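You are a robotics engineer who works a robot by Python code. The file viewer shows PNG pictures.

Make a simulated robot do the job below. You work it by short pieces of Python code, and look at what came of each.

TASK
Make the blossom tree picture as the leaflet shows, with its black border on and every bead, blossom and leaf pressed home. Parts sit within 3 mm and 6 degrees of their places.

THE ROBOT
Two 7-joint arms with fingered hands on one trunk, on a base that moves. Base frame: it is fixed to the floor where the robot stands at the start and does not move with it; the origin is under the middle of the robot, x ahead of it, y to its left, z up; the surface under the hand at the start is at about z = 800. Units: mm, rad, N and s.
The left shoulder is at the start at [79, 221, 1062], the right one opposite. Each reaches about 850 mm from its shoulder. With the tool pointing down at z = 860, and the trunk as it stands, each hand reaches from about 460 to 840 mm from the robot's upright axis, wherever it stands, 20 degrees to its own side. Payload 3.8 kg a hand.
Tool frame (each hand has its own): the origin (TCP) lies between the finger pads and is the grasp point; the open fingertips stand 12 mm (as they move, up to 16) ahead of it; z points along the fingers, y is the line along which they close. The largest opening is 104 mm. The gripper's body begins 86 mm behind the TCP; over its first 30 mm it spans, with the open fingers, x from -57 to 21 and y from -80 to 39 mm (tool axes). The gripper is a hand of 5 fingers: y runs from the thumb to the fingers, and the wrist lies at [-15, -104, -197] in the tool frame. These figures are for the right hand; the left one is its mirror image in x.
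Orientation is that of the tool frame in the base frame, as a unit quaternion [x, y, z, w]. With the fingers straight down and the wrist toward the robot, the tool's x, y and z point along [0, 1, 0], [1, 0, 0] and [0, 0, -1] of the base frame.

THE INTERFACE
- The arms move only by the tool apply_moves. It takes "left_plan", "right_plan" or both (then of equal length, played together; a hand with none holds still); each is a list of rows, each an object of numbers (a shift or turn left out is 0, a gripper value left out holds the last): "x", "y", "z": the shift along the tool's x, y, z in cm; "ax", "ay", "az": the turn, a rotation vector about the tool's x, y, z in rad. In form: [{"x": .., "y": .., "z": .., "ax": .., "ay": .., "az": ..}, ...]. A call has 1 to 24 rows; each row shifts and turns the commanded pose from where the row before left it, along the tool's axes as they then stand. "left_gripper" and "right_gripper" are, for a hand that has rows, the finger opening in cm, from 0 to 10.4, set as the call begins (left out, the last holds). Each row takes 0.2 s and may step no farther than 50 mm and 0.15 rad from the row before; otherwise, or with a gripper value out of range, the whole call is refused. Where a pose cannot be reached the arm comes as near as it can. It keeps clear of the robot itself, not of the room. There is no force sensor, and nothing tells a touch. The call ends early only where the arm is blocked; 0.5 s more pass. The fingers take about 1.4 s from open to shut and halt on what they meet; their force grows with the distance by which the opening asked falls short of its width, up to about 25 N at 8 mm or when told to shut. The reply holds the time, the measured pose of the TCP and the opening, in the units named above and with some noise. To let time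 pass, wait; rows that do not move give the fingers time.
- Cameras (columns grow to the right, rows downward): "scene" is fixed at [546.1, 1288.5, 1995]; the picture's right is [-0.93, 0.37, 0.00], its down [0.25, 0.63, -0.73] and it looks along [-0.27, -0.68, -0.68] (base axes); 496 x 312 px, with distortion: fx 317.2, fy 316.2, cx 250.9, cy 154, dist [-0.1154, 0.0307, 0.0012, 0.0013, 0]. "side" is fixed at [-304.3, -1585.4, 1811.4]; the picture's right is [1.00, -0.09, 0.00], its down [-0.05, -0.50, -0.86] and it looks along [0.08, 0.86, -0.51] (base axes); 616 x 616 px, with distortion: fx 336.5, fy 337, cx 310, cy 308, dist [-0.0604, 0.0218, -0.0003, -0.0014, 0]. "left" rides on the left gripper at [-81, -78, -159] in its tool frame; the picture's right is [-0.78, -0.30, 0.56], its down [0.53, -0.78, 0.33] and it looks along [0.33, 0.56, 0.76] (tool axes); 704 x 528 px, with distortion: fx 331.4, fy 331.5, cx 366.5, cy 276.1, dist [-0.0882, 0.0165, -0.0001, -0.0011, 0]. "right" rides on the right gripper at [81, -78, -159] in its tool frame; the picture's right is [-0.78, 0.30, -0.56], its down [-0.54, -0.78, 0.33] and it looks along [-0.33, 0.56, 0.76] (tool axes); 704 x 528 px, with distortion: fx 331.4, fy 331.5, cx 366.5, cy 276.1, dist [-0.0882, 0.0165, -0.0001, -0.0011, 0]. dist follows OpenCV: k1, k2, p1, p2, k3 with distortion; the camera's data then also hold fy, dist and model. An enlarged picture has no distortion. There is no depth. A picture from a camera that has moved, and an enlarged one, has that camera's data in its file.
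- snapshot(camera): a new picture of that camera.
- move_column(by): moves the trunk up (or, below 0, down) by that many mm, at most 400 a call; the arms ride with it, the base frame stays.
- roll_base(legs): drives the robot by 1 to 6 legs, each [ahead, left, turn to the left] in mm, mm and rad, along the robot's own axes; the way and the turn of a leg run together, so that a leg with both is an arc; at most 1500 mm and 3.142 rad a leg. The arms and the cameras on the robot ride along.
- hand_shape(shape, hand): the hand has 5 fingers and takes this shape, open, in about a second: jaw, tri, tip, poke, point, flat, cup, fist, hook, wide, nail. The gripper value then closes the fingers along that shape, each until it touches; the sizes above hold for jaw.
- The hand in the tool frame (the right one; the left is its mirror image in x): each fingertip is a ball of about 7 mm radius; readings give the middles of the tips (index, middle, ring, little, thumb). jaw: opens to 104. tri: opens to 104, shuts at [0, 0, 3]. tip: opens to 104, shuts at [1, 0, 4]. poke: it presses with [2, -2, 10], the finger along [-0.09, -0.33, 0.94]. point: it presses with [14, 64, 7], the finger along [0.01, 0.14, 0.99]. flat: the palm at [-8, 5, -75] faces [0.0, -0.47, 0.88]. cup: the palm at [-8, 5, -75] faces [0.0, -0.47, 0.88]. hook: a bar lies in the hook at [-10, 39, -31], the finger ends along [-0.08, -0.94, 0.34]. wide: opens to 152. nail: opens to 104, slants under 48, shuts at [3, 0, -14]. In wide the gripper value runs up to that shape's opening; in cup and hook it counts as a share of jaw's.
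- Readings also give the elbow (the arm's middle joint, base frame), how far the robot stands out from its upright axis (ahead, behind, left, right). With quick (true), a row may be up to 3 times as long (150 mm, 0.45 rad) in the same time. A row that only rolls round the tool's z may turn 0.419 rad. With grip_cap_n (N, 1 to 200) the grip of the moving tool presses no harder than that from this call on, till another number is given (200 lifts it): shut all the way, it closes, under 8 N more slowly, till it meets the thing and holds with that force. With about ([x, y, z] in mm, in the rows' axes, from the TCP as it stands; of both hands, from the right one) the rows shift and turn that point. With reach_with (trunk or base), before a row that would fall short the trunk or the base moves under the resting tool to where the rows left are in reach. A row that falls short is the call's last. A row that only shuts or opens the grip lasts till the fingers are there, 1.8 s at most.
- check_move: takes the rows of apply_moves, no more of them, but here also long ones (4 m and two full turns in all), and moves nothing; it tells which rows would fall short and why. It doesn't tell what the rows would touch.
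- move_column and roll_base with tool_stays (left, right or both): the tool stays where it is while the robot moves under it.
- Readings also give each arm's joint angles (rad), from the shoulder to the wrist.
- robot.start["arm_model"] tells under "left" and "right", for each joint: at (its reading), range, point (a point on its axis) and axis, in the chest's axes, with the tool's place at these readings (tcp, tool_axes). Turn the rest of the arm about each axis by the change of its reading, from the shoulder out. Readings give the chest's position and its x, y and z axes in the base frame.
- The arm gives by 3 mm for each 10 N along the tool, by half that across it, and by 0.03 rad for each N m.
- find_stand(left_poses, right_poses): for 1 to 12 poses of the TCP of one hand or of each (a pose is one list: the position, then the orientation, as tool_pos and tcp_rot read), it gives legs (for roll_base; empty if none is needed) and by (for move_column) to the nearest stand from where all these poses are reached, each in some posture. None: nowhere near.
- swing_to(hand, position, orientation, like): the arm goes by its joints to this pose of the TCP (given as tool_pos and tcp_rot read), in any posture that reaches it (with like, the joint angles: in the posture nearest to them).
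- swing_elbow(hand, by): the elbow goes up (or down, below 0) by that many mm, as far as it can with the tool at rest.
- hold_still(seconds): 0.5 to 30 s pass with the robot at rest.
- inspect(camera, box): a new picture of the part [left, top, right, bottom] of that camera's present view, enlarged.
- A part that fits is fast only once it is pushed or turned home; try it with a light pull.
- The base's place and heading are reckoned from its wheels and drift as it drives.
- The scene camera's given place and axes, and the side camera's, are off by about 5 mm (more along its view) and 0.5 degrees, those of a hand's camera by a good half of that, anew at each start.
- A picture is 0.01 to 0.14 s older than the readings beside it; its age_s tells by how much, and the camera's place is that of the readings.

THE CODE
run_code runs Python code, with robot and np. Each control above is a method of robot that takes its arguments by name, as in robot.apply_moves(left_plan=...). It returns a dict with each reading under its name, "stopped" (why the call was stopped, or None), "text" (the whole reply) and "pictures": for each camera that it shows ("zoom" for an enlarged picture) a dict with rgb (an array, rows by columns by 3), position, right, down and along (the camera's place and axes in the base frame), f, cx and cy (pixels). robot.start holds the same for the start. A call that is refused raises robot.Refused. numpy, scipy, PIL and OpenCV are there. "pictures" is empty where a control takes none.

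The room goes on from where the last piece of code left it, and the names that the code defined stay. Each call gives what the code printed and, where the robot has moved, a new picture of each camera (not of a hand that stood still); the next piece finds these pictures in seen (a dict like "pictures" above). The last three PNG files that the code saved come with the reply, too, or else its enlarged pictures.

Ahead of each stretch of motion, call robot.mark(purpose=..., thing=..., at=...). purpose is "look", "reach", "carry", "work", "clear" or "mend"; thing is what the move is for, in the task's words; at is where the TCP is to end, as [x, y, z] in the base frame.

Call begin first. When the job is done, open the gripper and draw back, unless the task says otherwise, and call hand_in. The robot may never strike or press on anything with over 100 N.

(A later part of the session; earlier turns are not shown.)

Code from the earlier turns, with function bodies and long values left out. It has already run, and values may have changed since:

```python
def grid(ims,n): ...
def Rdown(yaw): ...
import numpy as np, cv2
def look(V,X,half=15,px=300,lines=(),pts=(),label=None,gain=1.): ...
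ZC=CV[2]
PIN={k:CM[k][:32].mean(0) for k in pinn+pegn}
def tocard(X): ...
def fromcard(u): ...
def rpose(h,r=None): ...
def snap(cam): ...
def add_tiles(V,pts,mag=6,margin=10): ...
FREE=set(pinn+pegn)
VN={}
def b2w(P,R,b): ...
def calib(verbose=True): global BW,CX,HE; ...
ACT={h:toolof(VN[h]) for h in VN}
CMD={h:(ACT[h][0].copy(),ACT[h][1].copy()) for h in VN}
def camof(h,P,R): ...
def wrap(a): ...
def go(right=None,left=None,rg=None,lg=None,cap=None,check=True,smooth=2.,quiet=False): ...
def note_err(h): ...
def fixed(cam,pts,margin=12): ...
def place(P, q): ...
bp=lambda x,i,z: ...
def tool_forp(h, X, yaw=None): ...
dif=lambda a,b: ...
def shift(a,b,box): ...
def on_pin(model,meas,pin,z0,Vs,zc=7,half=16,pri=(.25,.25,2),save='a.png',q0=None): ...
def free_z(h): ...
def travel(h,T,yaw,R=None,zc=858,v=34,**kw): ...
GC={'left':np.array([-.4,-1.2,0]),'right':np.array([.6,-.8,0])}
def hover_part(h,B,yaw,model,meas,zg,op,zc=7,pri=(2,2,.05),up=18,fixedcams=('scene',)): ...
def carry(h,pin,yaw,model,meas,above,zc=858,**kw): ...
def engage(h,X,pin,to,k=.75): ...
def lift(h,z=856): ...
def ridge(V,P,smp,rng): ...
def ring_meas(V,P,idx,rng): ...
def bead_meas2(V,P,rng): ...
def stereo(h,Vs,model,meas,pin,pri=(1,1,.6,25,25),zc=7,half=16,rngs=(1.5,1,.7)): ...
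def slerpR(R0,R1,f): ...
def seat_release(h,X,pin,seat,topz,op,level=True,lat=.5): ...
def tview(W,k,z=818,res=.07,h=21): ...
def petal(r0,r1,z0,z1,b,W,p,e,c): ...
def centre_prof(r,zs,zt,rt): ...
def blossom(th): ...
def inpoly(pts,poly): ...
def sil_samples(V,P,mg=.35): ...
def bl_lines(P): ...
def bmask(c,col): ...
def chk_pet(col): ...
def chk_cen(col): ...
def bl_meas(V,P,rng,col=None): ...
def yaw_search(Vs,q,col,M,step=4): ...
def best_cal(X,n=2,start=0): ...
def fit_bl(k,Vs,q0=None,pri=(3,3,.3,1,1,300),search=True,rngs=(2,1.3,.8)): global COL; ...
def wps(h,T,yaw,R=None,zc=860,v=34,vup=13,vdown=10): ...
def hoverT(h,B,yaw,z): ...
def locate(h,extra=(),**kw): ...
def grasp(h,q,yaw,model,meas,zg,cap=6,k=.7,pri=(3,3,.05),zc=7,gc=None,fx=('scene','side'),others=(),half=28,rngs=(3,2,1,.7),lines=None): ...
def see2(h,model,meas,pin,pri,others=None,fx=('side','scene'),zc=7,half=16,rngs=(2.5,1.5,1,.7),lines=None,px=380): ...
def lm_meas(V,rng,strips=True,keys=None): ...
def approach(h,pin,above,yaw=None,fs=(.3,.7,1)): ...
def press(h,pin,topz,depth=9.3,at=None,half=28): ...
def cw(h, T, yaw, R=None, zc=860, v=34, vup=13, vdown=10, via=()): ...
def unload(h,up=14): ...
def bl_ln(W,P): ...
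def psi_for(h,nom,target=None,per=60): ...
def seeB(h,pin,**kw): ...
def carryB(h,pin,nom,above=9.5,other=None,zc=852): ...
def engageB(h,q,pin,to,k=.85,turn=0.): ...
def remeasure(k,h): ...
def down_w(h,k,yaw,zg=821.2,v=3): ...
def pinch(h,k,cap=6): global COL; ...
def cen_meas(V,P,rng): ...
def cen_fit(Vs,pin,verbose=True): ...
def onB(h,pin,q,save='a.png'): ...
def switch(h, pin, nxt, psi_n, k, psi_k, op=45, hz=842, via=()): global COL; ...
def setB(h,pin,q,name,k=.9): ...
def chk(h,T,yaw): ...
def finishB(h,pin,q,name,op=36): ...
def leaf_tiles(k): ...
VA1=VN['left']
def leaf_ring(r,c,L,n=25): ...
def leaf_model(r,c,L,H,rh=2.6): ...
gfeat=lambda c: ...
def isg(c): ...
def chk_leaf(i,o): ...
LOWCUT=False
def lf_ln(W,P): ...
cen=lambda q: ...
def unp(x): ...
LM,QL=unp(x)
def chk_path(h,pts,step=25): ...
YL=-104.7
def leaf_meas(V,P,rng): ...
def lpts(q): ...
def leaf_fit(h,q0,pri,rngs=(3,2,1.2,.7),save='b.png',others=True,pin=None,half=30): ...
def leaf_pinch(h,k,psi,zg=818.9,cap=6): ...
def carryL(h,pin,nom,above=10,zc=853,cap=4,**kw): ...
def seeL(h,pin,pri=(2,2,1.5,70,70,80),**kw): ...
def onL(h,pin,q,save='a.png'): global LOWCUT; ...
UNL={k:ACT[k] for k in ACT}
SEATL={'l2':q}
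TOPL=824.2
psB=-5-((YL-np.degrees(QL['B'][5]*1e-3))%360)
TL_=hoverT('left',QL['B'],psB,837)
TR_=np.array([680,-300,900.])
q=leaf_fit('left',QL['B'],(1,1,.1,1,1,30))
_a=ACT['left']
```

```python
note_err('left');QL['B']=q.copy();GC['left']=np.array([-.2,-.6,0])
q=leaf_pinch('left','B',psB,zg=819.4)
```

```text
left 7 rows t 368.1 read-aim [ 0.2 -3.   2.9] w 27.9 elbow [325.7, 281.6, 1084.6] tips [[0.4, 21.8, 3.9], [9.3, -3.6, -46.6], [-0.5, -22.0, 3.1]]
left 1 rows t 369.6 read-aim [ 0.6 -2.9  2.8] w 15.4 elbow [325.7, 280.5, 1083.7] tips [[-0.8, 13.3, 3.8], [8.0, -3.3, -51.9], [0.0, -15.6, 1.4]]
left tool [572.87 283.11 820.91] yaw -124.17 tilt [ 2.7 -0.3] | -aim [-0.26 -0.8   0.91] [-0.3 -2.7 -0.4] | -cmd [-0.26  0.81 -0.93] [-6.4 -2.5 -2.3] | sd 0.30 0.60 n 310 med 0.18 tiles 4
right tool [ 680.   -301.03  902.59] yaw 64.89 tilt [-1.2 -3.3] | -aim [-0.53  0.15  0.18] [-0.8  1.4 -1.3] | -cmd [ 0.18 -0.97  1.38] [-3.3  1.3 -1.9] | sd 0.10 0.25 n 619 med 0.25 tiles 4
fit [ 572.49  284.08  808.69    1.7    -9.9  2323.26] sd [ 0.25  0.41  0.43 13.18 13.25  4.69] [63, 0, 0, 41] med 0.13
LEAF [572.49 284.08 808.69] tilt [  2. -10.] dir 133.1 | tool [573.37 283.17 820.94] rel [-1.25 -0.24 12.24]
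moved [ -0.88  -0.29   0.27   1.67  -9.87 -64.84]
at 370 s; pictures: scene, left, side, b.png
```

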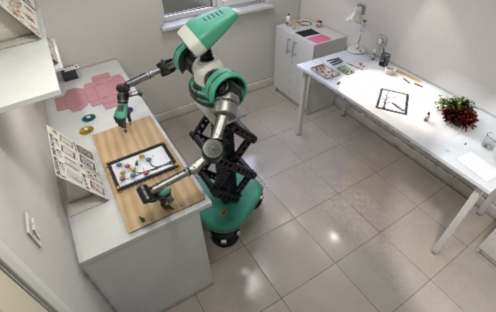

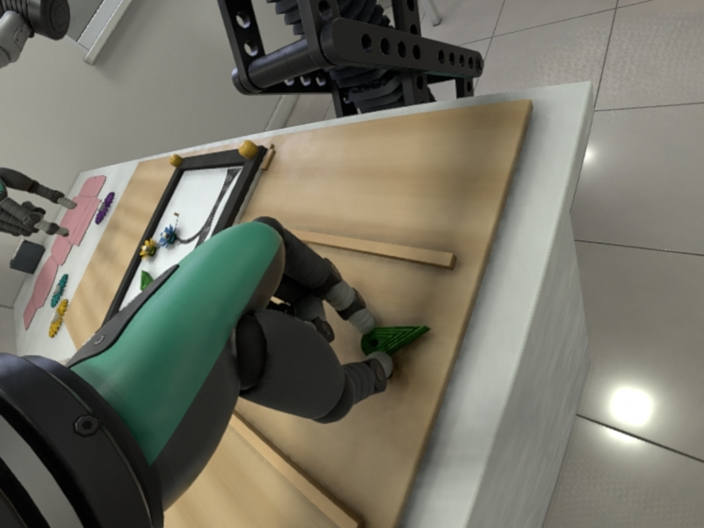

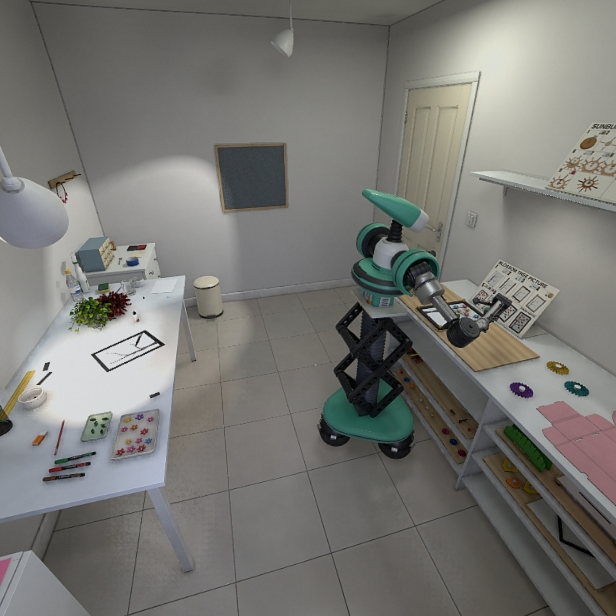

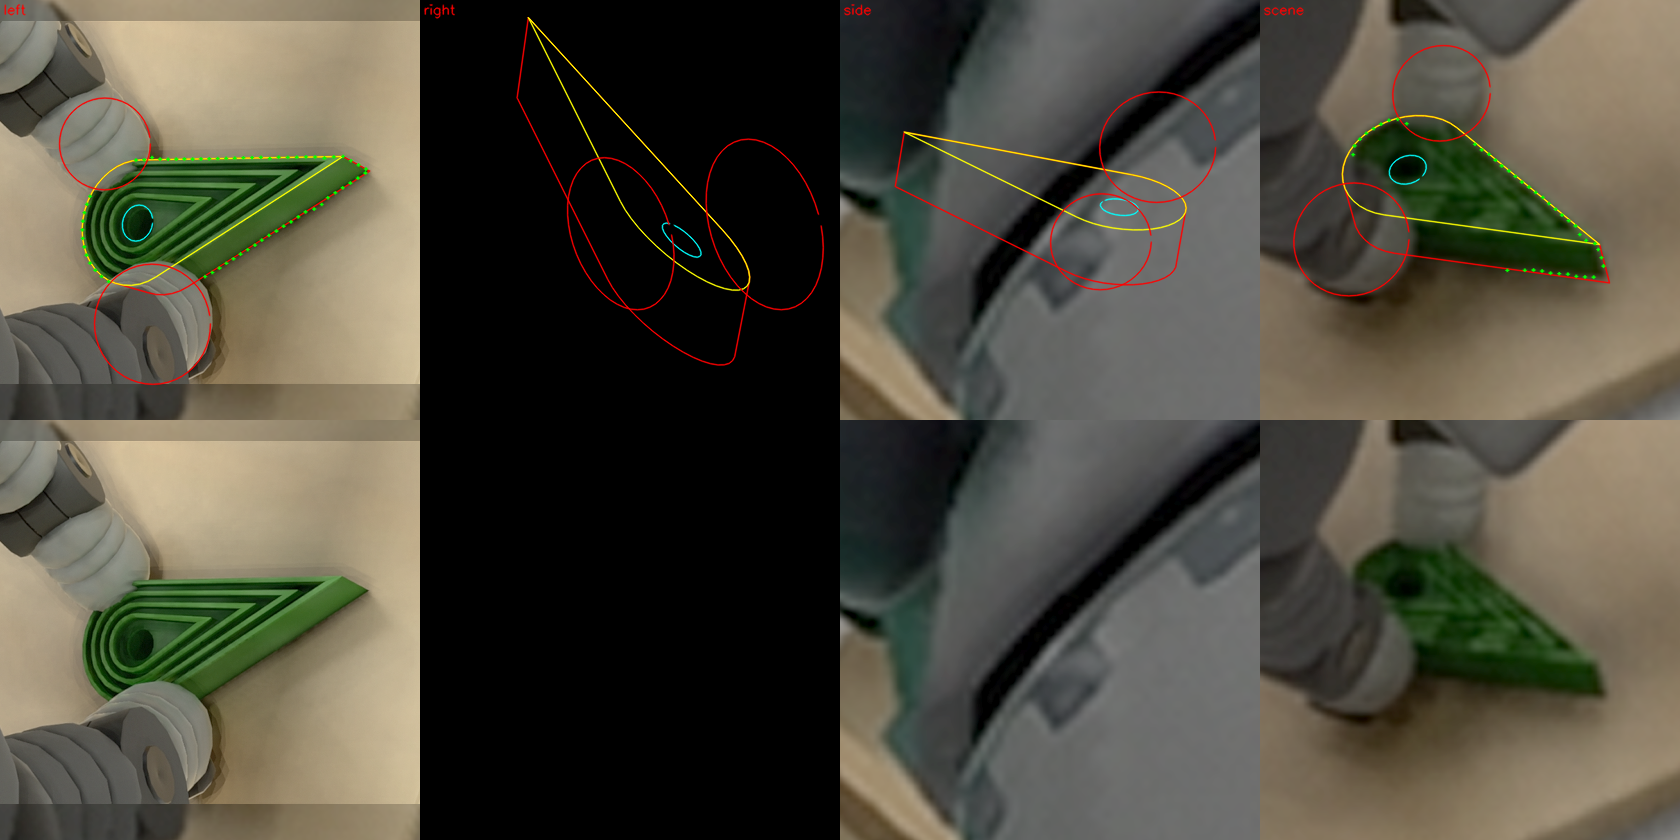

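```python
carryL('left','l3',-3,zc=854)
q=seeL('left','l3');note_err('left')
```

```text
psi -2.059939696367735
left 23 rows t 374.5 read-aim [ 0.7 -1.1 -0.1] w 14.6 elbow [247.1, 146.9, 949.6] tips [[-0.8, 13.3, 3.8], [7.9, -3.5, -55.3], [-0.6, -15.0, 2.8]]
left tool [581.91 -97.24 838.51] yaw -2.24 tilt [  4.5 -11.4] | -aim [-0.19 -0.44  1.87] [-6.   1.2 -3.3] | -cmd [-0.45 -0.7  -0.09] [-6.   1.2 -3.2] | sd 0.11 0.57 n 279 med 0.21 tiles 8
right tool [ 680.27 -300.97  902.89] yaw 64.86 tilt [-1.4 -3.5] | -aim [0.27 0.06 0.3 ] [-0.2  0.1 -0.6] | -cmd [ 0.45 -0.91  1.67] [-3.5  1.4 -2.5] | sd 0.13 0.27 n 469 med 0.24 tiles 5
fit [  582.36   -98.83   825.49    -9.85  -113.97 -1820.  ] sd [0.06 0.1  0.11 4.92 6.32 1.84] [64, 67, 20, 38] med 0.14
LEAF [582.36 -98.83 825.49] tilt [ -10. -114.] dir -104.3 | tool [581.91 -97.23 838.56] rel [-1.43  0.45 13.09]
PART - PIN [ 0.48 -0.72 11.09] turn off by 0.4
at 375 s; pictures: scene, left, side, b.png
```

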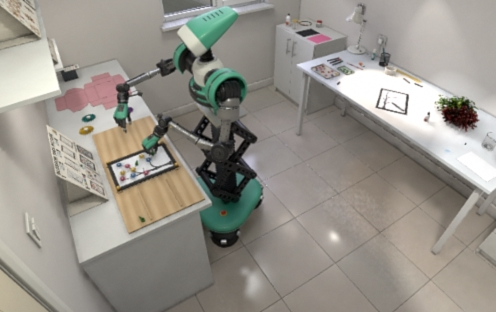

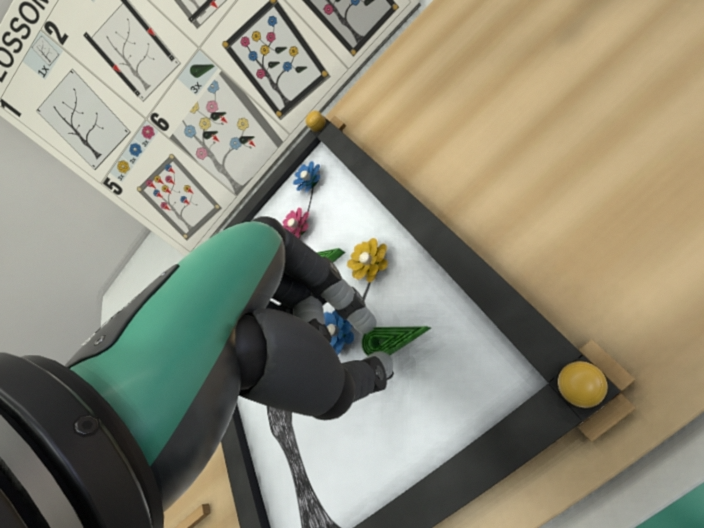

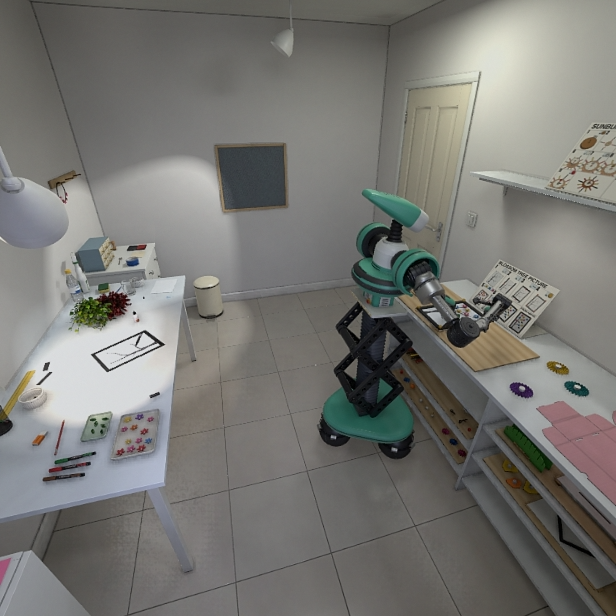

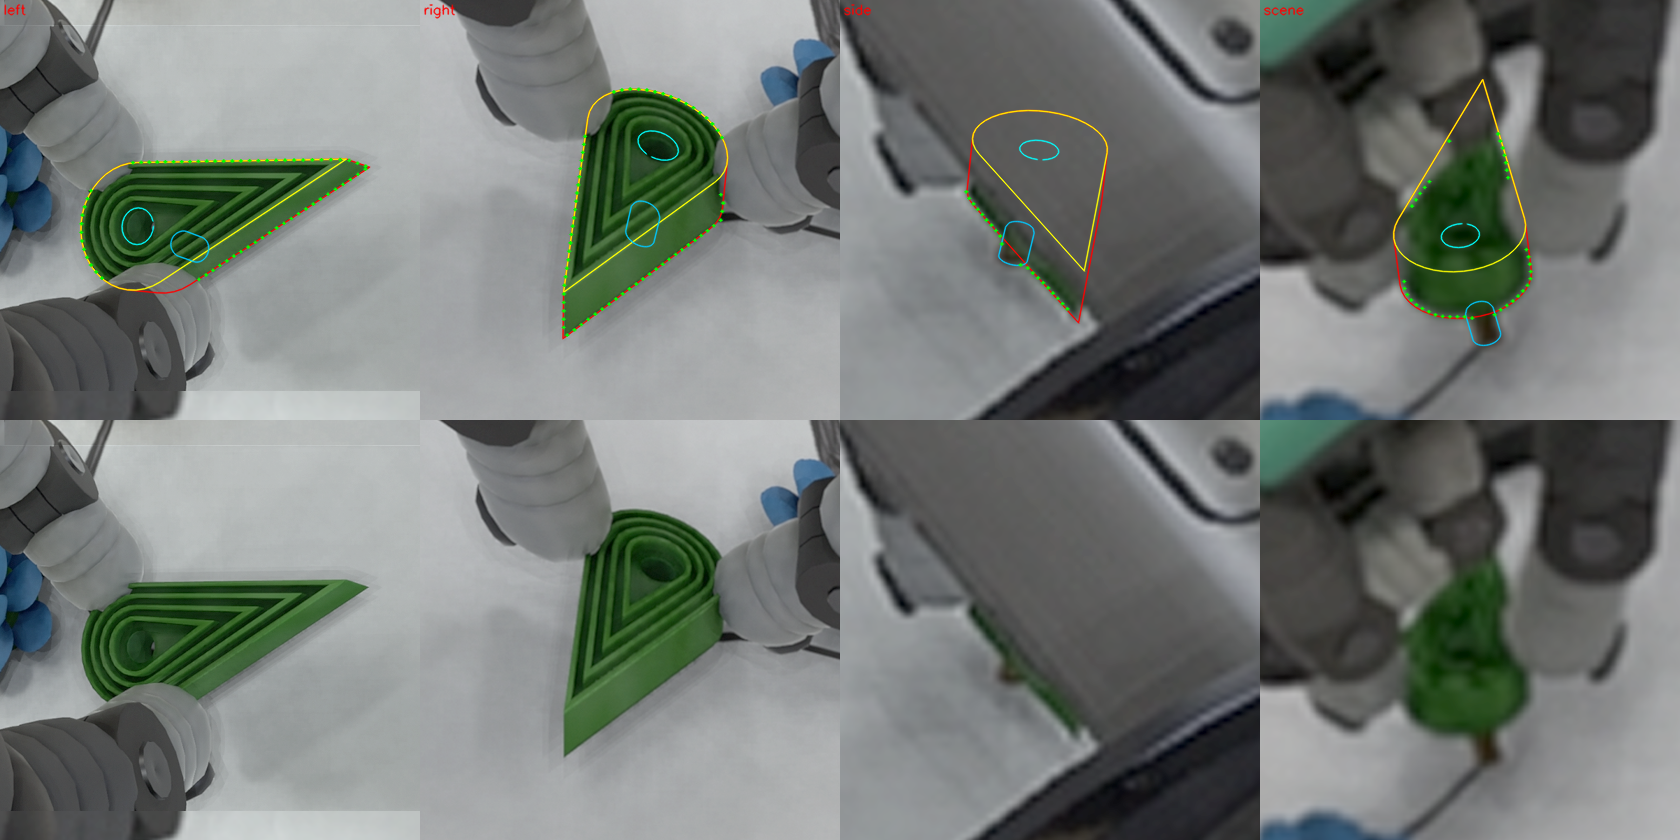

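```python
approach('left','l3',6.9)
q=seeL('left','l3')
```

```text
left 3 rows t 375.4 read-aim [ 1.4 -0.4 -0.6] w 14.6 tips [[-0.8, 13.3, 3.8], [7.9, -3.5, -55.3], [-0.6, -15.0, 2.8]]
left tool [582.7  -96.54 833.18] yaw -2.26 tilt [-105.1   -2. ] | -aim [-0.22  0.09 -1.16] [-0. -4.  0.] | -cmd [-0.66 -0.63 -1.21] [-6.5 -2.7 -3.3] | sd 0.08 0.40 n 314 med 0.21 tiles 9
right tool [ 680.44 -300.89  902.74] yaw 64.86 tilt [-1.3 -3.5] | -aim [ 0.17  0.07 -0.15] [-0.  -0.1 -0. ] | -cmd [ 0.62 -0.84  1.52] [-3.5  1.3 -2.5] | sd 0.13 0.27 n 450 med 0.24 tiles 5
fit [  581.8    -97.95   820.03     1.08    -6.29 -1820.3 ] sd [ 0.06  0.12  0.13  5.29 10.02  1.94] [64, 67, 32, 50] med 0.15
LEAF [581.8  -97.95 820.03] tilt [ 1. -6.] dir -104.3 | tool [582.7  -96.53 833.21] rel [-1.36  0.54 13.2 ]
PART - PIN [-0.08  0.16  5.64] turn off by 0.4
at 375 s; pictures: scene, left, side, b.png
```

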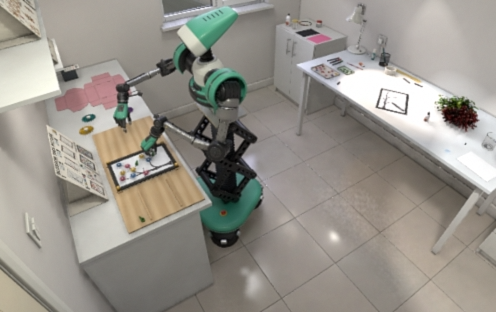

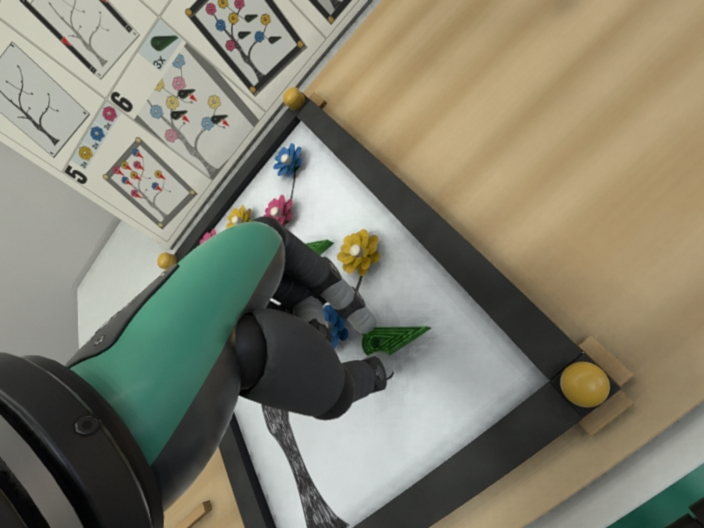

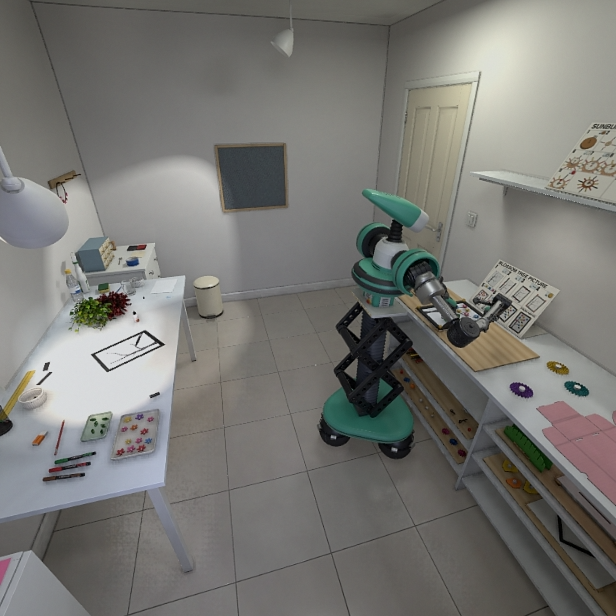

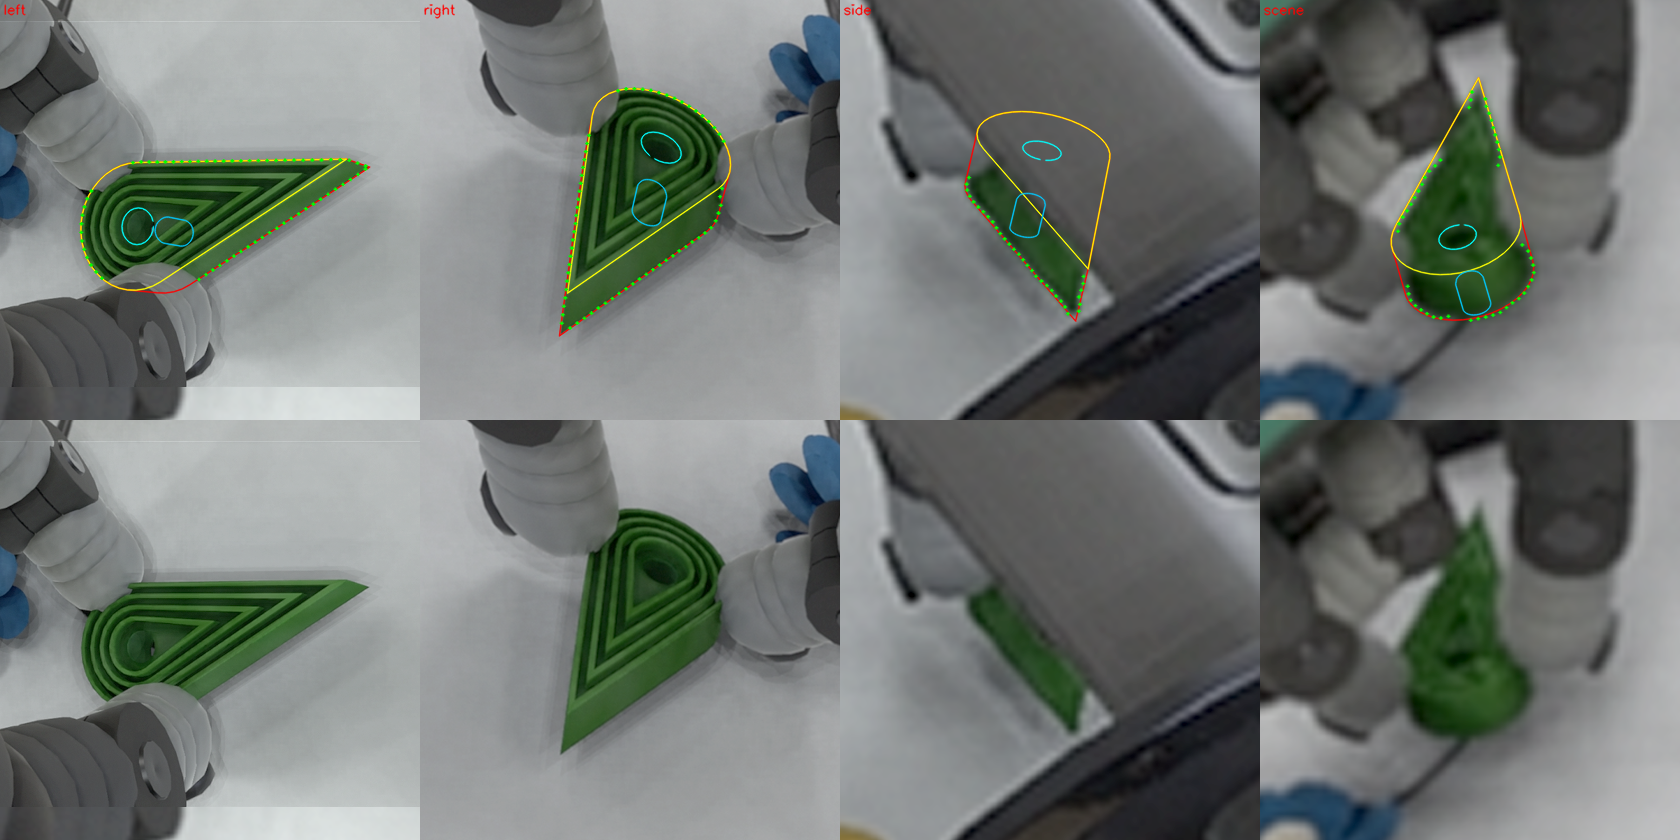

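```python
engageB('left',q,'l3',.7,k=.5)
q=seeL('left','l3')
if np.linalg.norm((q[:3]-PIN['l3'])[:2])<.95 and q[2]-ZC<2.2:
    seat_release('left',q,'l3',.4,TOPL,24);FREE.discard('l3')
    q=onL('left','l3',q)
```

```text
left 4 rows t 376.5 read-aim [ 2.  -0.2  0.5] w 14.5 tips [[-0.8, 13.3, 3.8], [7.9, -3.5, -55.3], [-0.6, -15.0, 2.8]]
left tool [582.61 -96.45 828.51] yaw -2.27 tilt [-103.8   -2. ] | -aim [-0.14  0.17  0.24] [ 0.3 -1.4 -0.1] | -cmd [-0.79 -0.48 -0.94] [-6.4 -4.  -3.4] | sd 0.08 0.40 n 300 med 0.20 tiles 9
right tool [ 680.34 -300.88  902.84] yaw 64.86 tilt [-1.4 -3.5] | -aim [-0.1   0.01  0.1 ] [0.  0.1 0.1] | -cmd [ 0.52 -0.82  1.62] [-3.5  1.4 -2.4] | sd 0.13 0.27 n 434 med 0.24 tiles 5
fit [  581.79   -97.8    815.24     0.72    -9.66 -1819.84] sd [ 0.06  0.12  0.14  5.44 10.18  1.99] [64, 67, 30, 48] med 0.17
LEAF [581.79 -97.8  815.24] tilt [  1. -10.] dir -104.3 | tool [582.61 -96.43 828.54] rel [-1.32  0.62 13.31]
PART - PIN [-0.09  0.31  0.84] turn off by 0.4
left 6 rows t 379.0 read-aim [0.  1.5 1.1] w 23.6 tips [[0.9, 19.4, 4.1], [7.9, -4.3, -48.3], [-1.0, -20.0, 2.4]]
left tool [582.33 -97.37 838.98] yaw -2.18 tilt [-4.8  3.2] | -aim [-0.37  0.37  0.08] [3.2 4.8 1.7] | -cmd [-1.21 -0.02 -0.83] [-3.5  0.8 -1.9] | sd 0.11 0.56 n 286 med 0.19 tiles 7
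right tool [ 680.22 -300.86  902.87] yaw 64.84 tilt [-1.1 -3.5] | -aim [-0.12  0.02  0.04] [-0.  -0.3 -0.3] | -cmd [ 0.4  -0.81  1.65] [-3.5  1.1 -2.7] | sd 0.13 0.27 n 447 med 0.23 tiles 5
fit [  581.63   -97.71   814.4      5.62     5.63 -1811.54] sd [0.06 0.11 0.12 8.82 9.2  2.52] [76, 78, 40, 71] med 0.11
LEAF [581.63 -97.71 814.4 ] tilt [6. 6.] dir -103.8 | tool [582.32 -97.35 839.01] rel [-0.45 -0.55 24.61]
ON PIN l3 [-0.25  0.4   0.01] turn off by 0.9
at 379 s; pictures: scene, left, side, b.png, a.png
```

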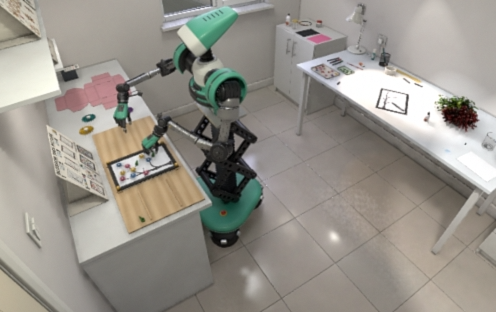

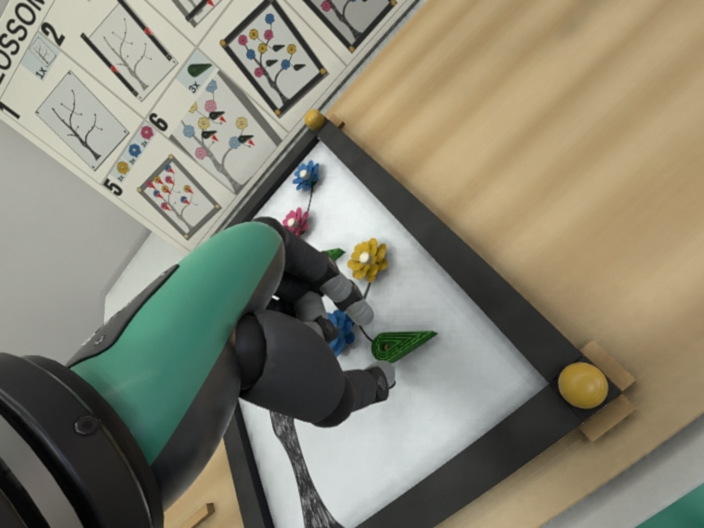

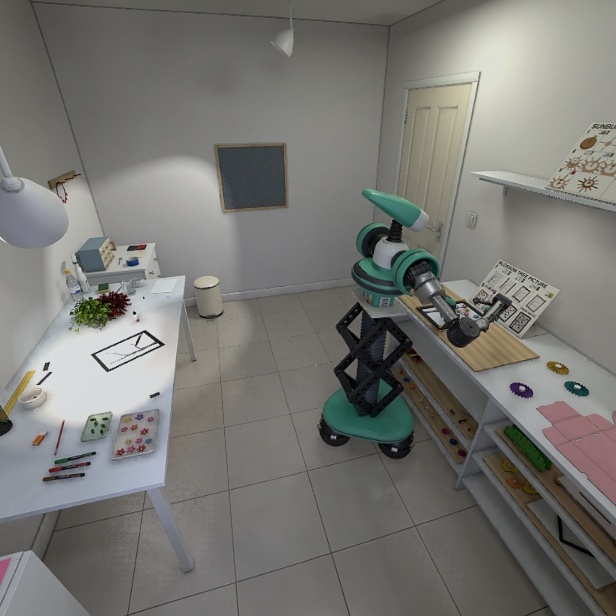

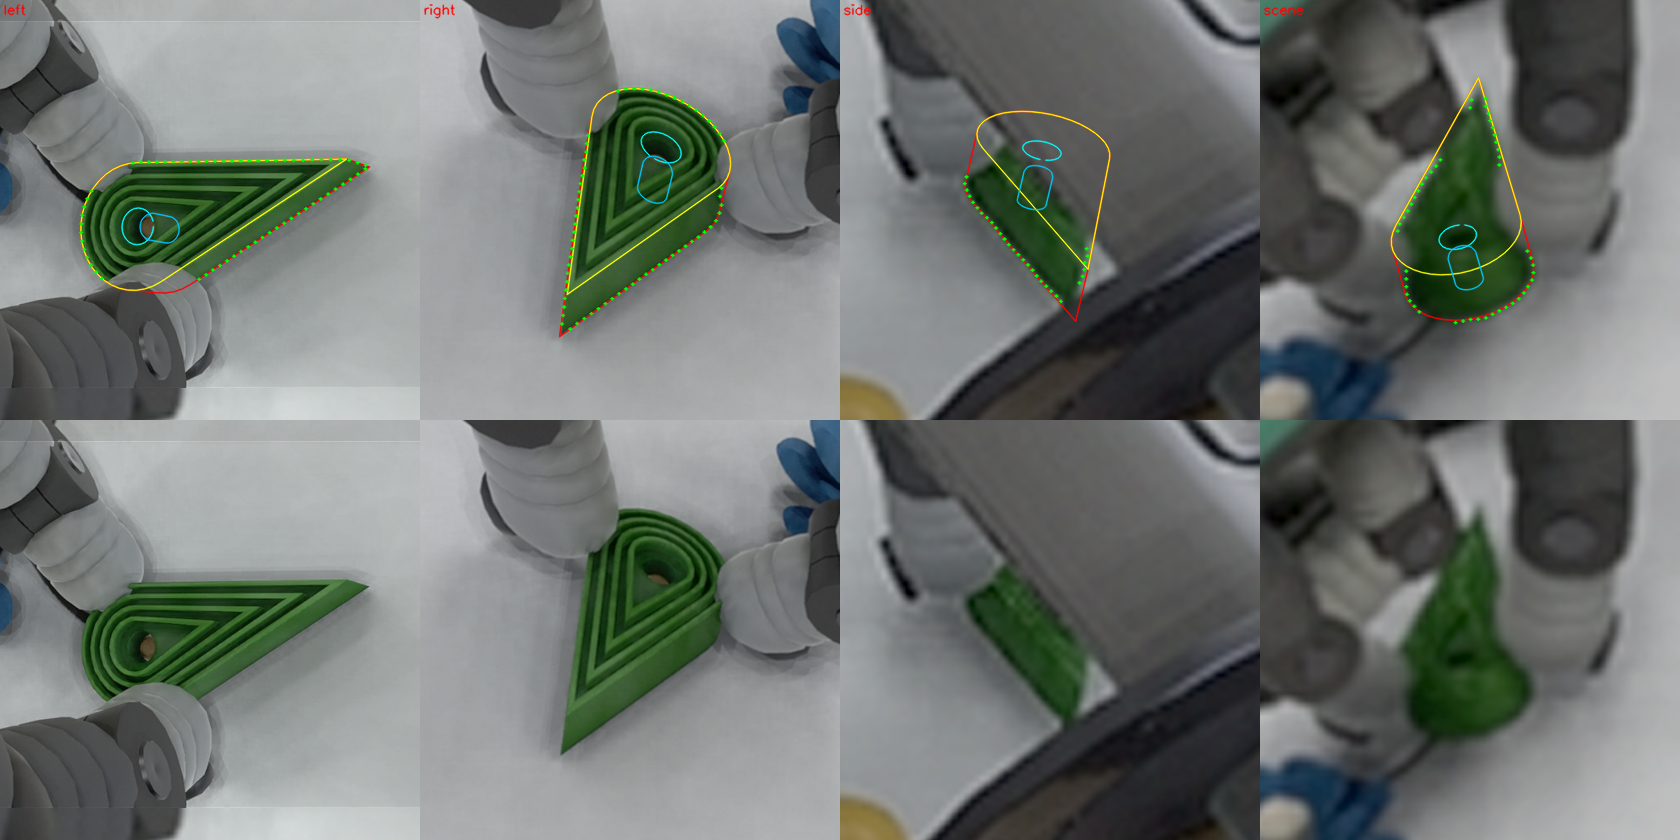

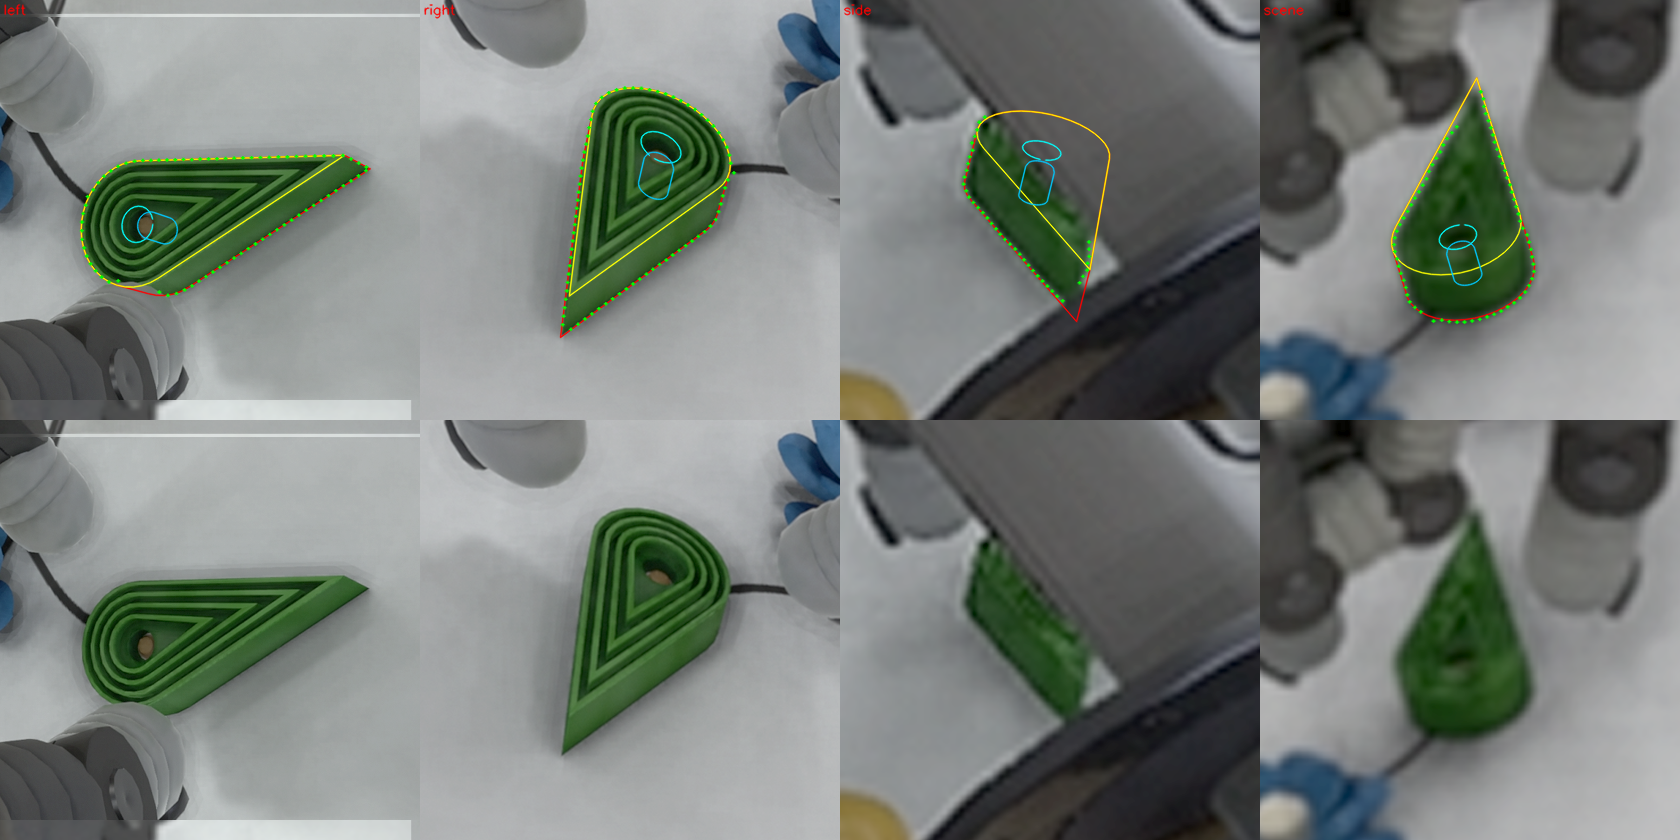

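```python
SEATL['l3']=q;BEF3=LV;UNL={k:ACT[k] for k in ACT}
robot.mark(purpose="work",thing="press the leaf home",at=[582,-98,834])
F=press('left','l3',TOPL,9.3)
A=QL['A'][:3];print(tocard(A))
VSa=fixed('scene',[A+[-30,0,0],A+[0,0,0],A+[20,10,0]])
def ucirc(c,r,z): a=np.linspace(0,2*np.pi,30);return np.c_[c[0]+r*np.cos(a),c[1]+r*np.sin(a),np.full(30,z)]
rl=[(np.array([np.r_[fromcard([u,v,0])[:2],815.4] for v in (310,390)]),col) for u,col in ((80.5,(255,0,0)),(73.5,(0,0,255)))]
d=np.array([np.cos(np.radians(23)),np.sin(np.radians(23)),0])
fing=[(ucirc(A-19.1*d,7.9,815.4),(255,255,0)),(ucirc(A+20.3*d,6.8,815.4),(255,255,0))]
grid([look(W,A+[-10,0,4],45,600,rl+fing+lf_ln(W,place(LM,QL['A'])),gain=1.2) for W in (VA1,VSa)],2).save('a.png')
```

```text
left 7 rows t 381.5 read-aim [ 1.4 -1.4  9.8] w 0.0 tips [[-3.2, 3.0, 4.0], [8.4, -2.7, -57.8], [1.3, -5.1, 3.1]]
left tool [582.86 -99.31 834.89] yaw -2.27 tilt [ 0.3 -3.6] | -aim [ 0.31 -1.73  0.09] [-6.3 -5.1 -1.5] | -cmd [-0.91 -1.78  8.59] [-10.3  -4.3  -3.4] | sd 0.11 0.57 n 294 med 0.20 tiles 7
PRESS about 31 N, tool z - top 10.7
right tool [ 678.58 -300.82  903.58] yaw 64.86 tilt [ 0.4 -3.6] | -aim [-1.64  0.04  0.7 ] [-0.  -1.5  0.2] | -cmd [-1.23 -0.77  2.36] [-3.6 -0.4 -2.5] | sd 0.13 0.27 n 469 med 0.24 tiles 5
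[111.57 351.06  -6.  ]
at 382 s; pictures: scene, left, side, c.png, a.png
```

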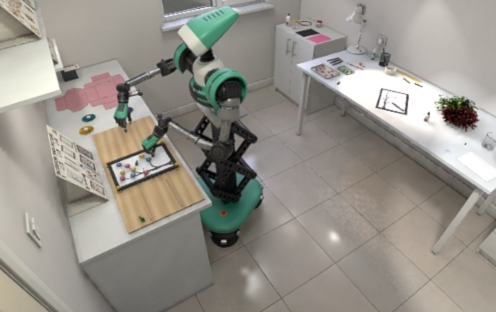

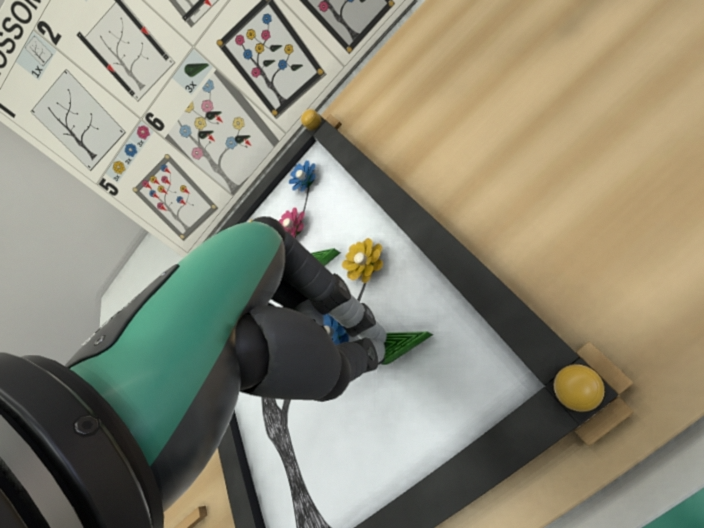

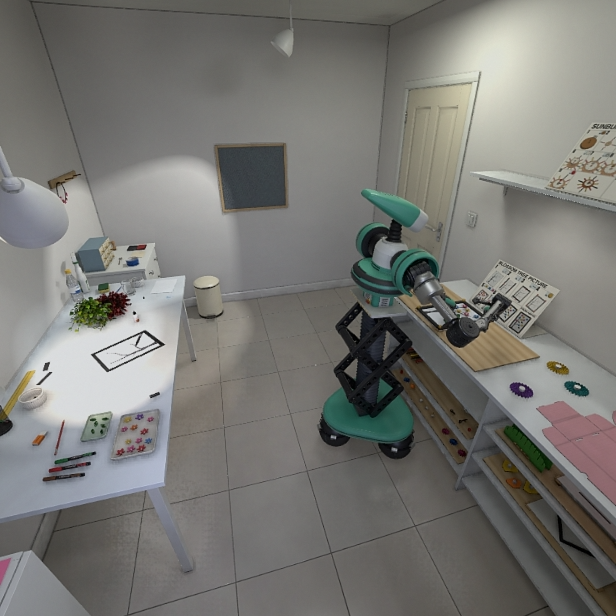

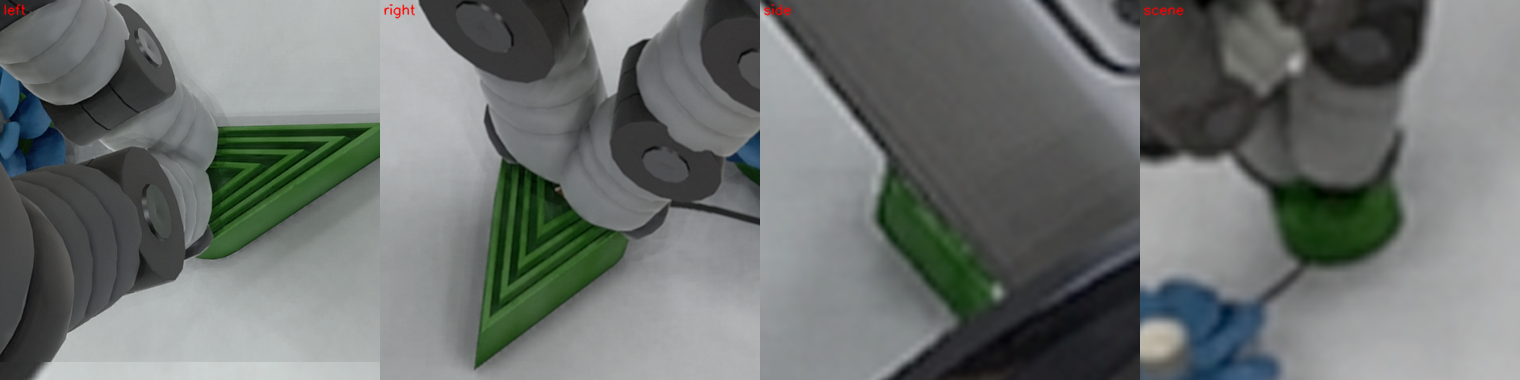

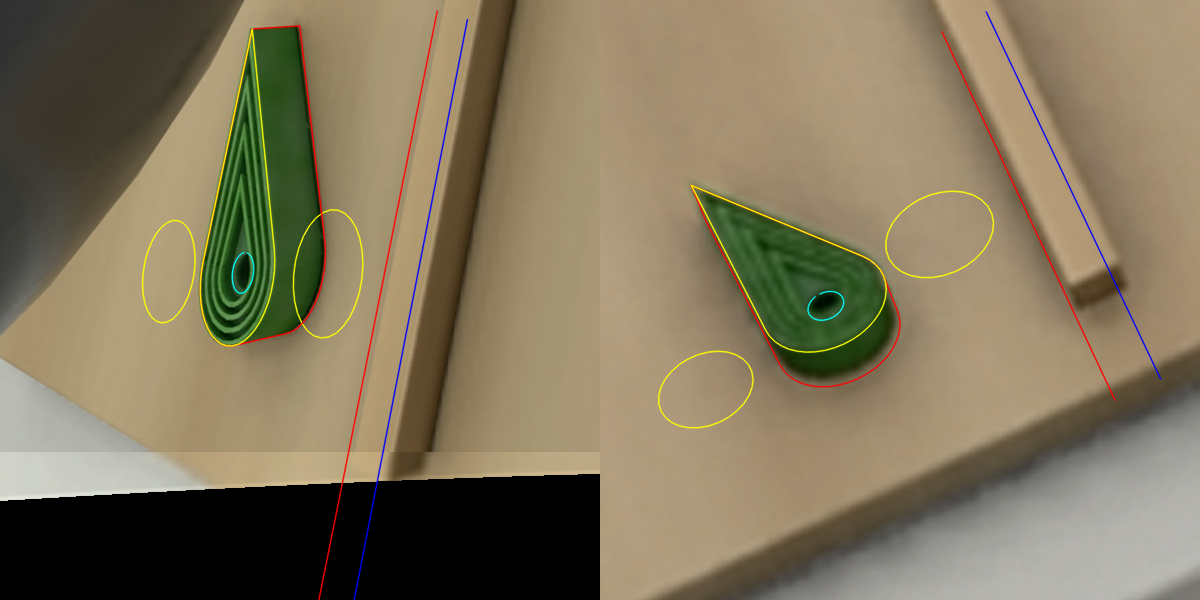

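```python
robot.mark(purpose="clear",thing="the pressed leaf",at=[582,-98,843])
unload('left',17);ACT['right']=UNL['right']
robot.mark(purpose="reach",thing="the last leaf",at=[697,320,820])
psA=-19-(YL-np.degrees(QL['A'][5]*1e-3));print(psA)
TL_=hoverT('left',QL['A'],psA,837)
go(left=cw('left',TL_,psA,zc=858,v=34,vdown=7),lg=26,quiet=True)
ACT['left']=(TL_,Rdown(psA))
q=leaf_fit('left',QL['A'],(.6,.6,.1,1,1,20))
print('read-aim',b2w(*rpose('left'),BW)[0]-TL_,'aim',TL_,'cmd',CMD['left'][0])
_a=ACT['left'];SEATL['l3']=onL('right','l3',SEATL['l3']);ACT['left']=_a
```

```text
left 2 rows t 382.4 read-aim [ 2.  -0.5 -0.4] w 0.0 tips [[-2.5, 3.9, 4.6], [8.1, -1.8, -59.6], [1.3, -5.1, 3.1]]
24.075949441770028
Traceback (most recent call last):
  File "code120", line 19, in locate
    return _loc0(h,ex,**kw)
  File "code34", line 10, in locate
    V=localize(V,rngs=rngs,sp=sp,sr=sr,strips=strips,keys=keys,verbose=False)
  File "code64", line 11, in localize
    s=least_squares(res,d);d=s.x
  File "code64", line 9, in res
    W=V.moved(d);r=np.concatenate([eres(W,P,m) for k,P,m in ms])
                   ~~~~~~~~~~~~~~^^^^^^^^^^^^^^^^^^^^^^^^^^^^^^^
ValueError: need at least one array to concatenate
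at 387 s; pictures: scene, left, side, 3124_zoom.png
```

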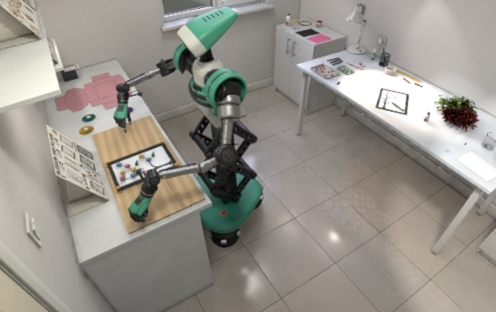

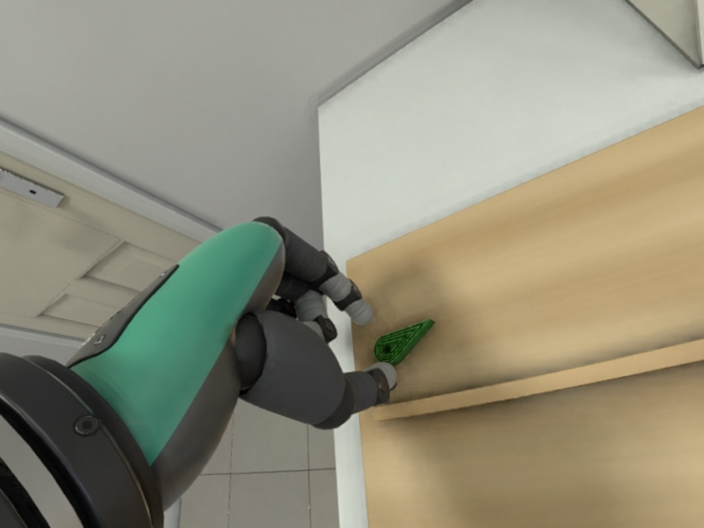

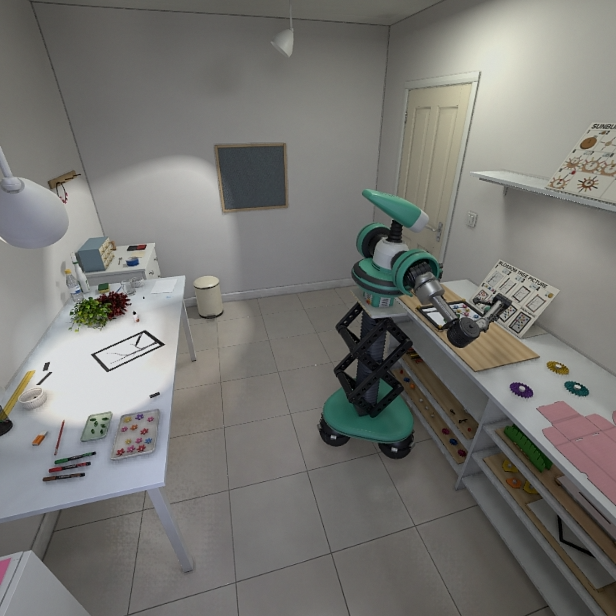

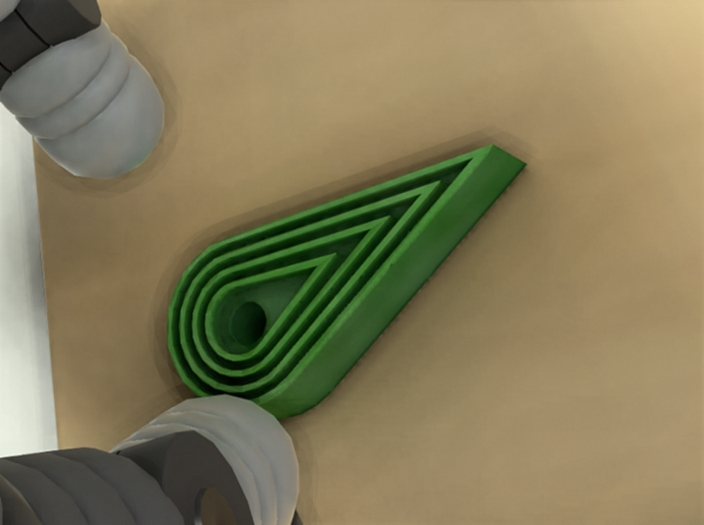

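```python
_loc1=locate
def locate(h,extra=(),**kw):
    try: return _loc1(h,extra,**kw)
    except ValueError:
        V=camof(h,*ACT[h]);V.tiles=[snap(h)];add_tiles(V,list(extra),6,22);V.cov=np.diag([.6,.6,.45,2,2,2])**2;V.ms=[];VN[h]=V;print(h,'no marks');return V
q=leaf_fit('left',QL['A'],(.4,.4,.1,1,1,20))
print('read-aim',b2w(*rpose('left'),BW)[0]-TL_,'aim',TL_,'cmd',CMD['left'][0])
_a=ACT['left'];SEATL['l3']=onL('right','l3',SEATL['l3']);ACT['left']=_a
```

```text
left no marks
right tool [ 680.45 -300.86  902.96] yaw 64.88 tilt [-1.5 -3.6] | -aim [0.22 0.   0.08] [-0.1  0.4  0.6] | -cmd [ 0.63 -0.81  1.74] [-3.6  1.6 -2.1] | sd 0.12 0.27 n 581 med 0.23 tiles 4
fit [  697.47   319.98   808.43    -0.       0.06 -1069.21] sd [0.27 0.35 0.1  1.   1.   5.27] [75, 0, 0, 30] med 0.20
LEAF [697.47 319.98 808.43] tilt [-0.  0.] dir -61.3 | tool [698.77 321.16 835.53] rel [-0.5  -1.69 27.1 ]
read-aim [ 1.25 -0.88 -1.06] aim [697.84 320.65 837.  ] cmd [697.85 320.02 838.02]
right tool [ 680.37 -300.84  902.89] yaw 64.87 tilt [-1.4 -3.4] | -aim [-0.07  0.02 -0.07] [ 0.2 -0.2 -0.2] | -cmd [ 0.55 -0.78  1.67] [-3.4  1.4 -2.3] | sd 0.12 0.24 n 586 med 0.24 tiles 5
left no marks
fit [  581.84   -97.5    814.16     5.3     -1.37 -1811.36] sd [ 0.08  0.21  0.21 12.34 11.98  4.51] [76, 0, 39, 77] med 0.12
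LEAF [581.84 -97.5  814.16] tilt [ 5. -1.] dir -103.8 | tool [ 680.33 -300.83  902.86] rel [175.55 142.55  88.14]
ON PIN l3 [-0.04  0.61 -0.24] turn off by 0.9
at 387 s; pictures: b.png, a.png
```

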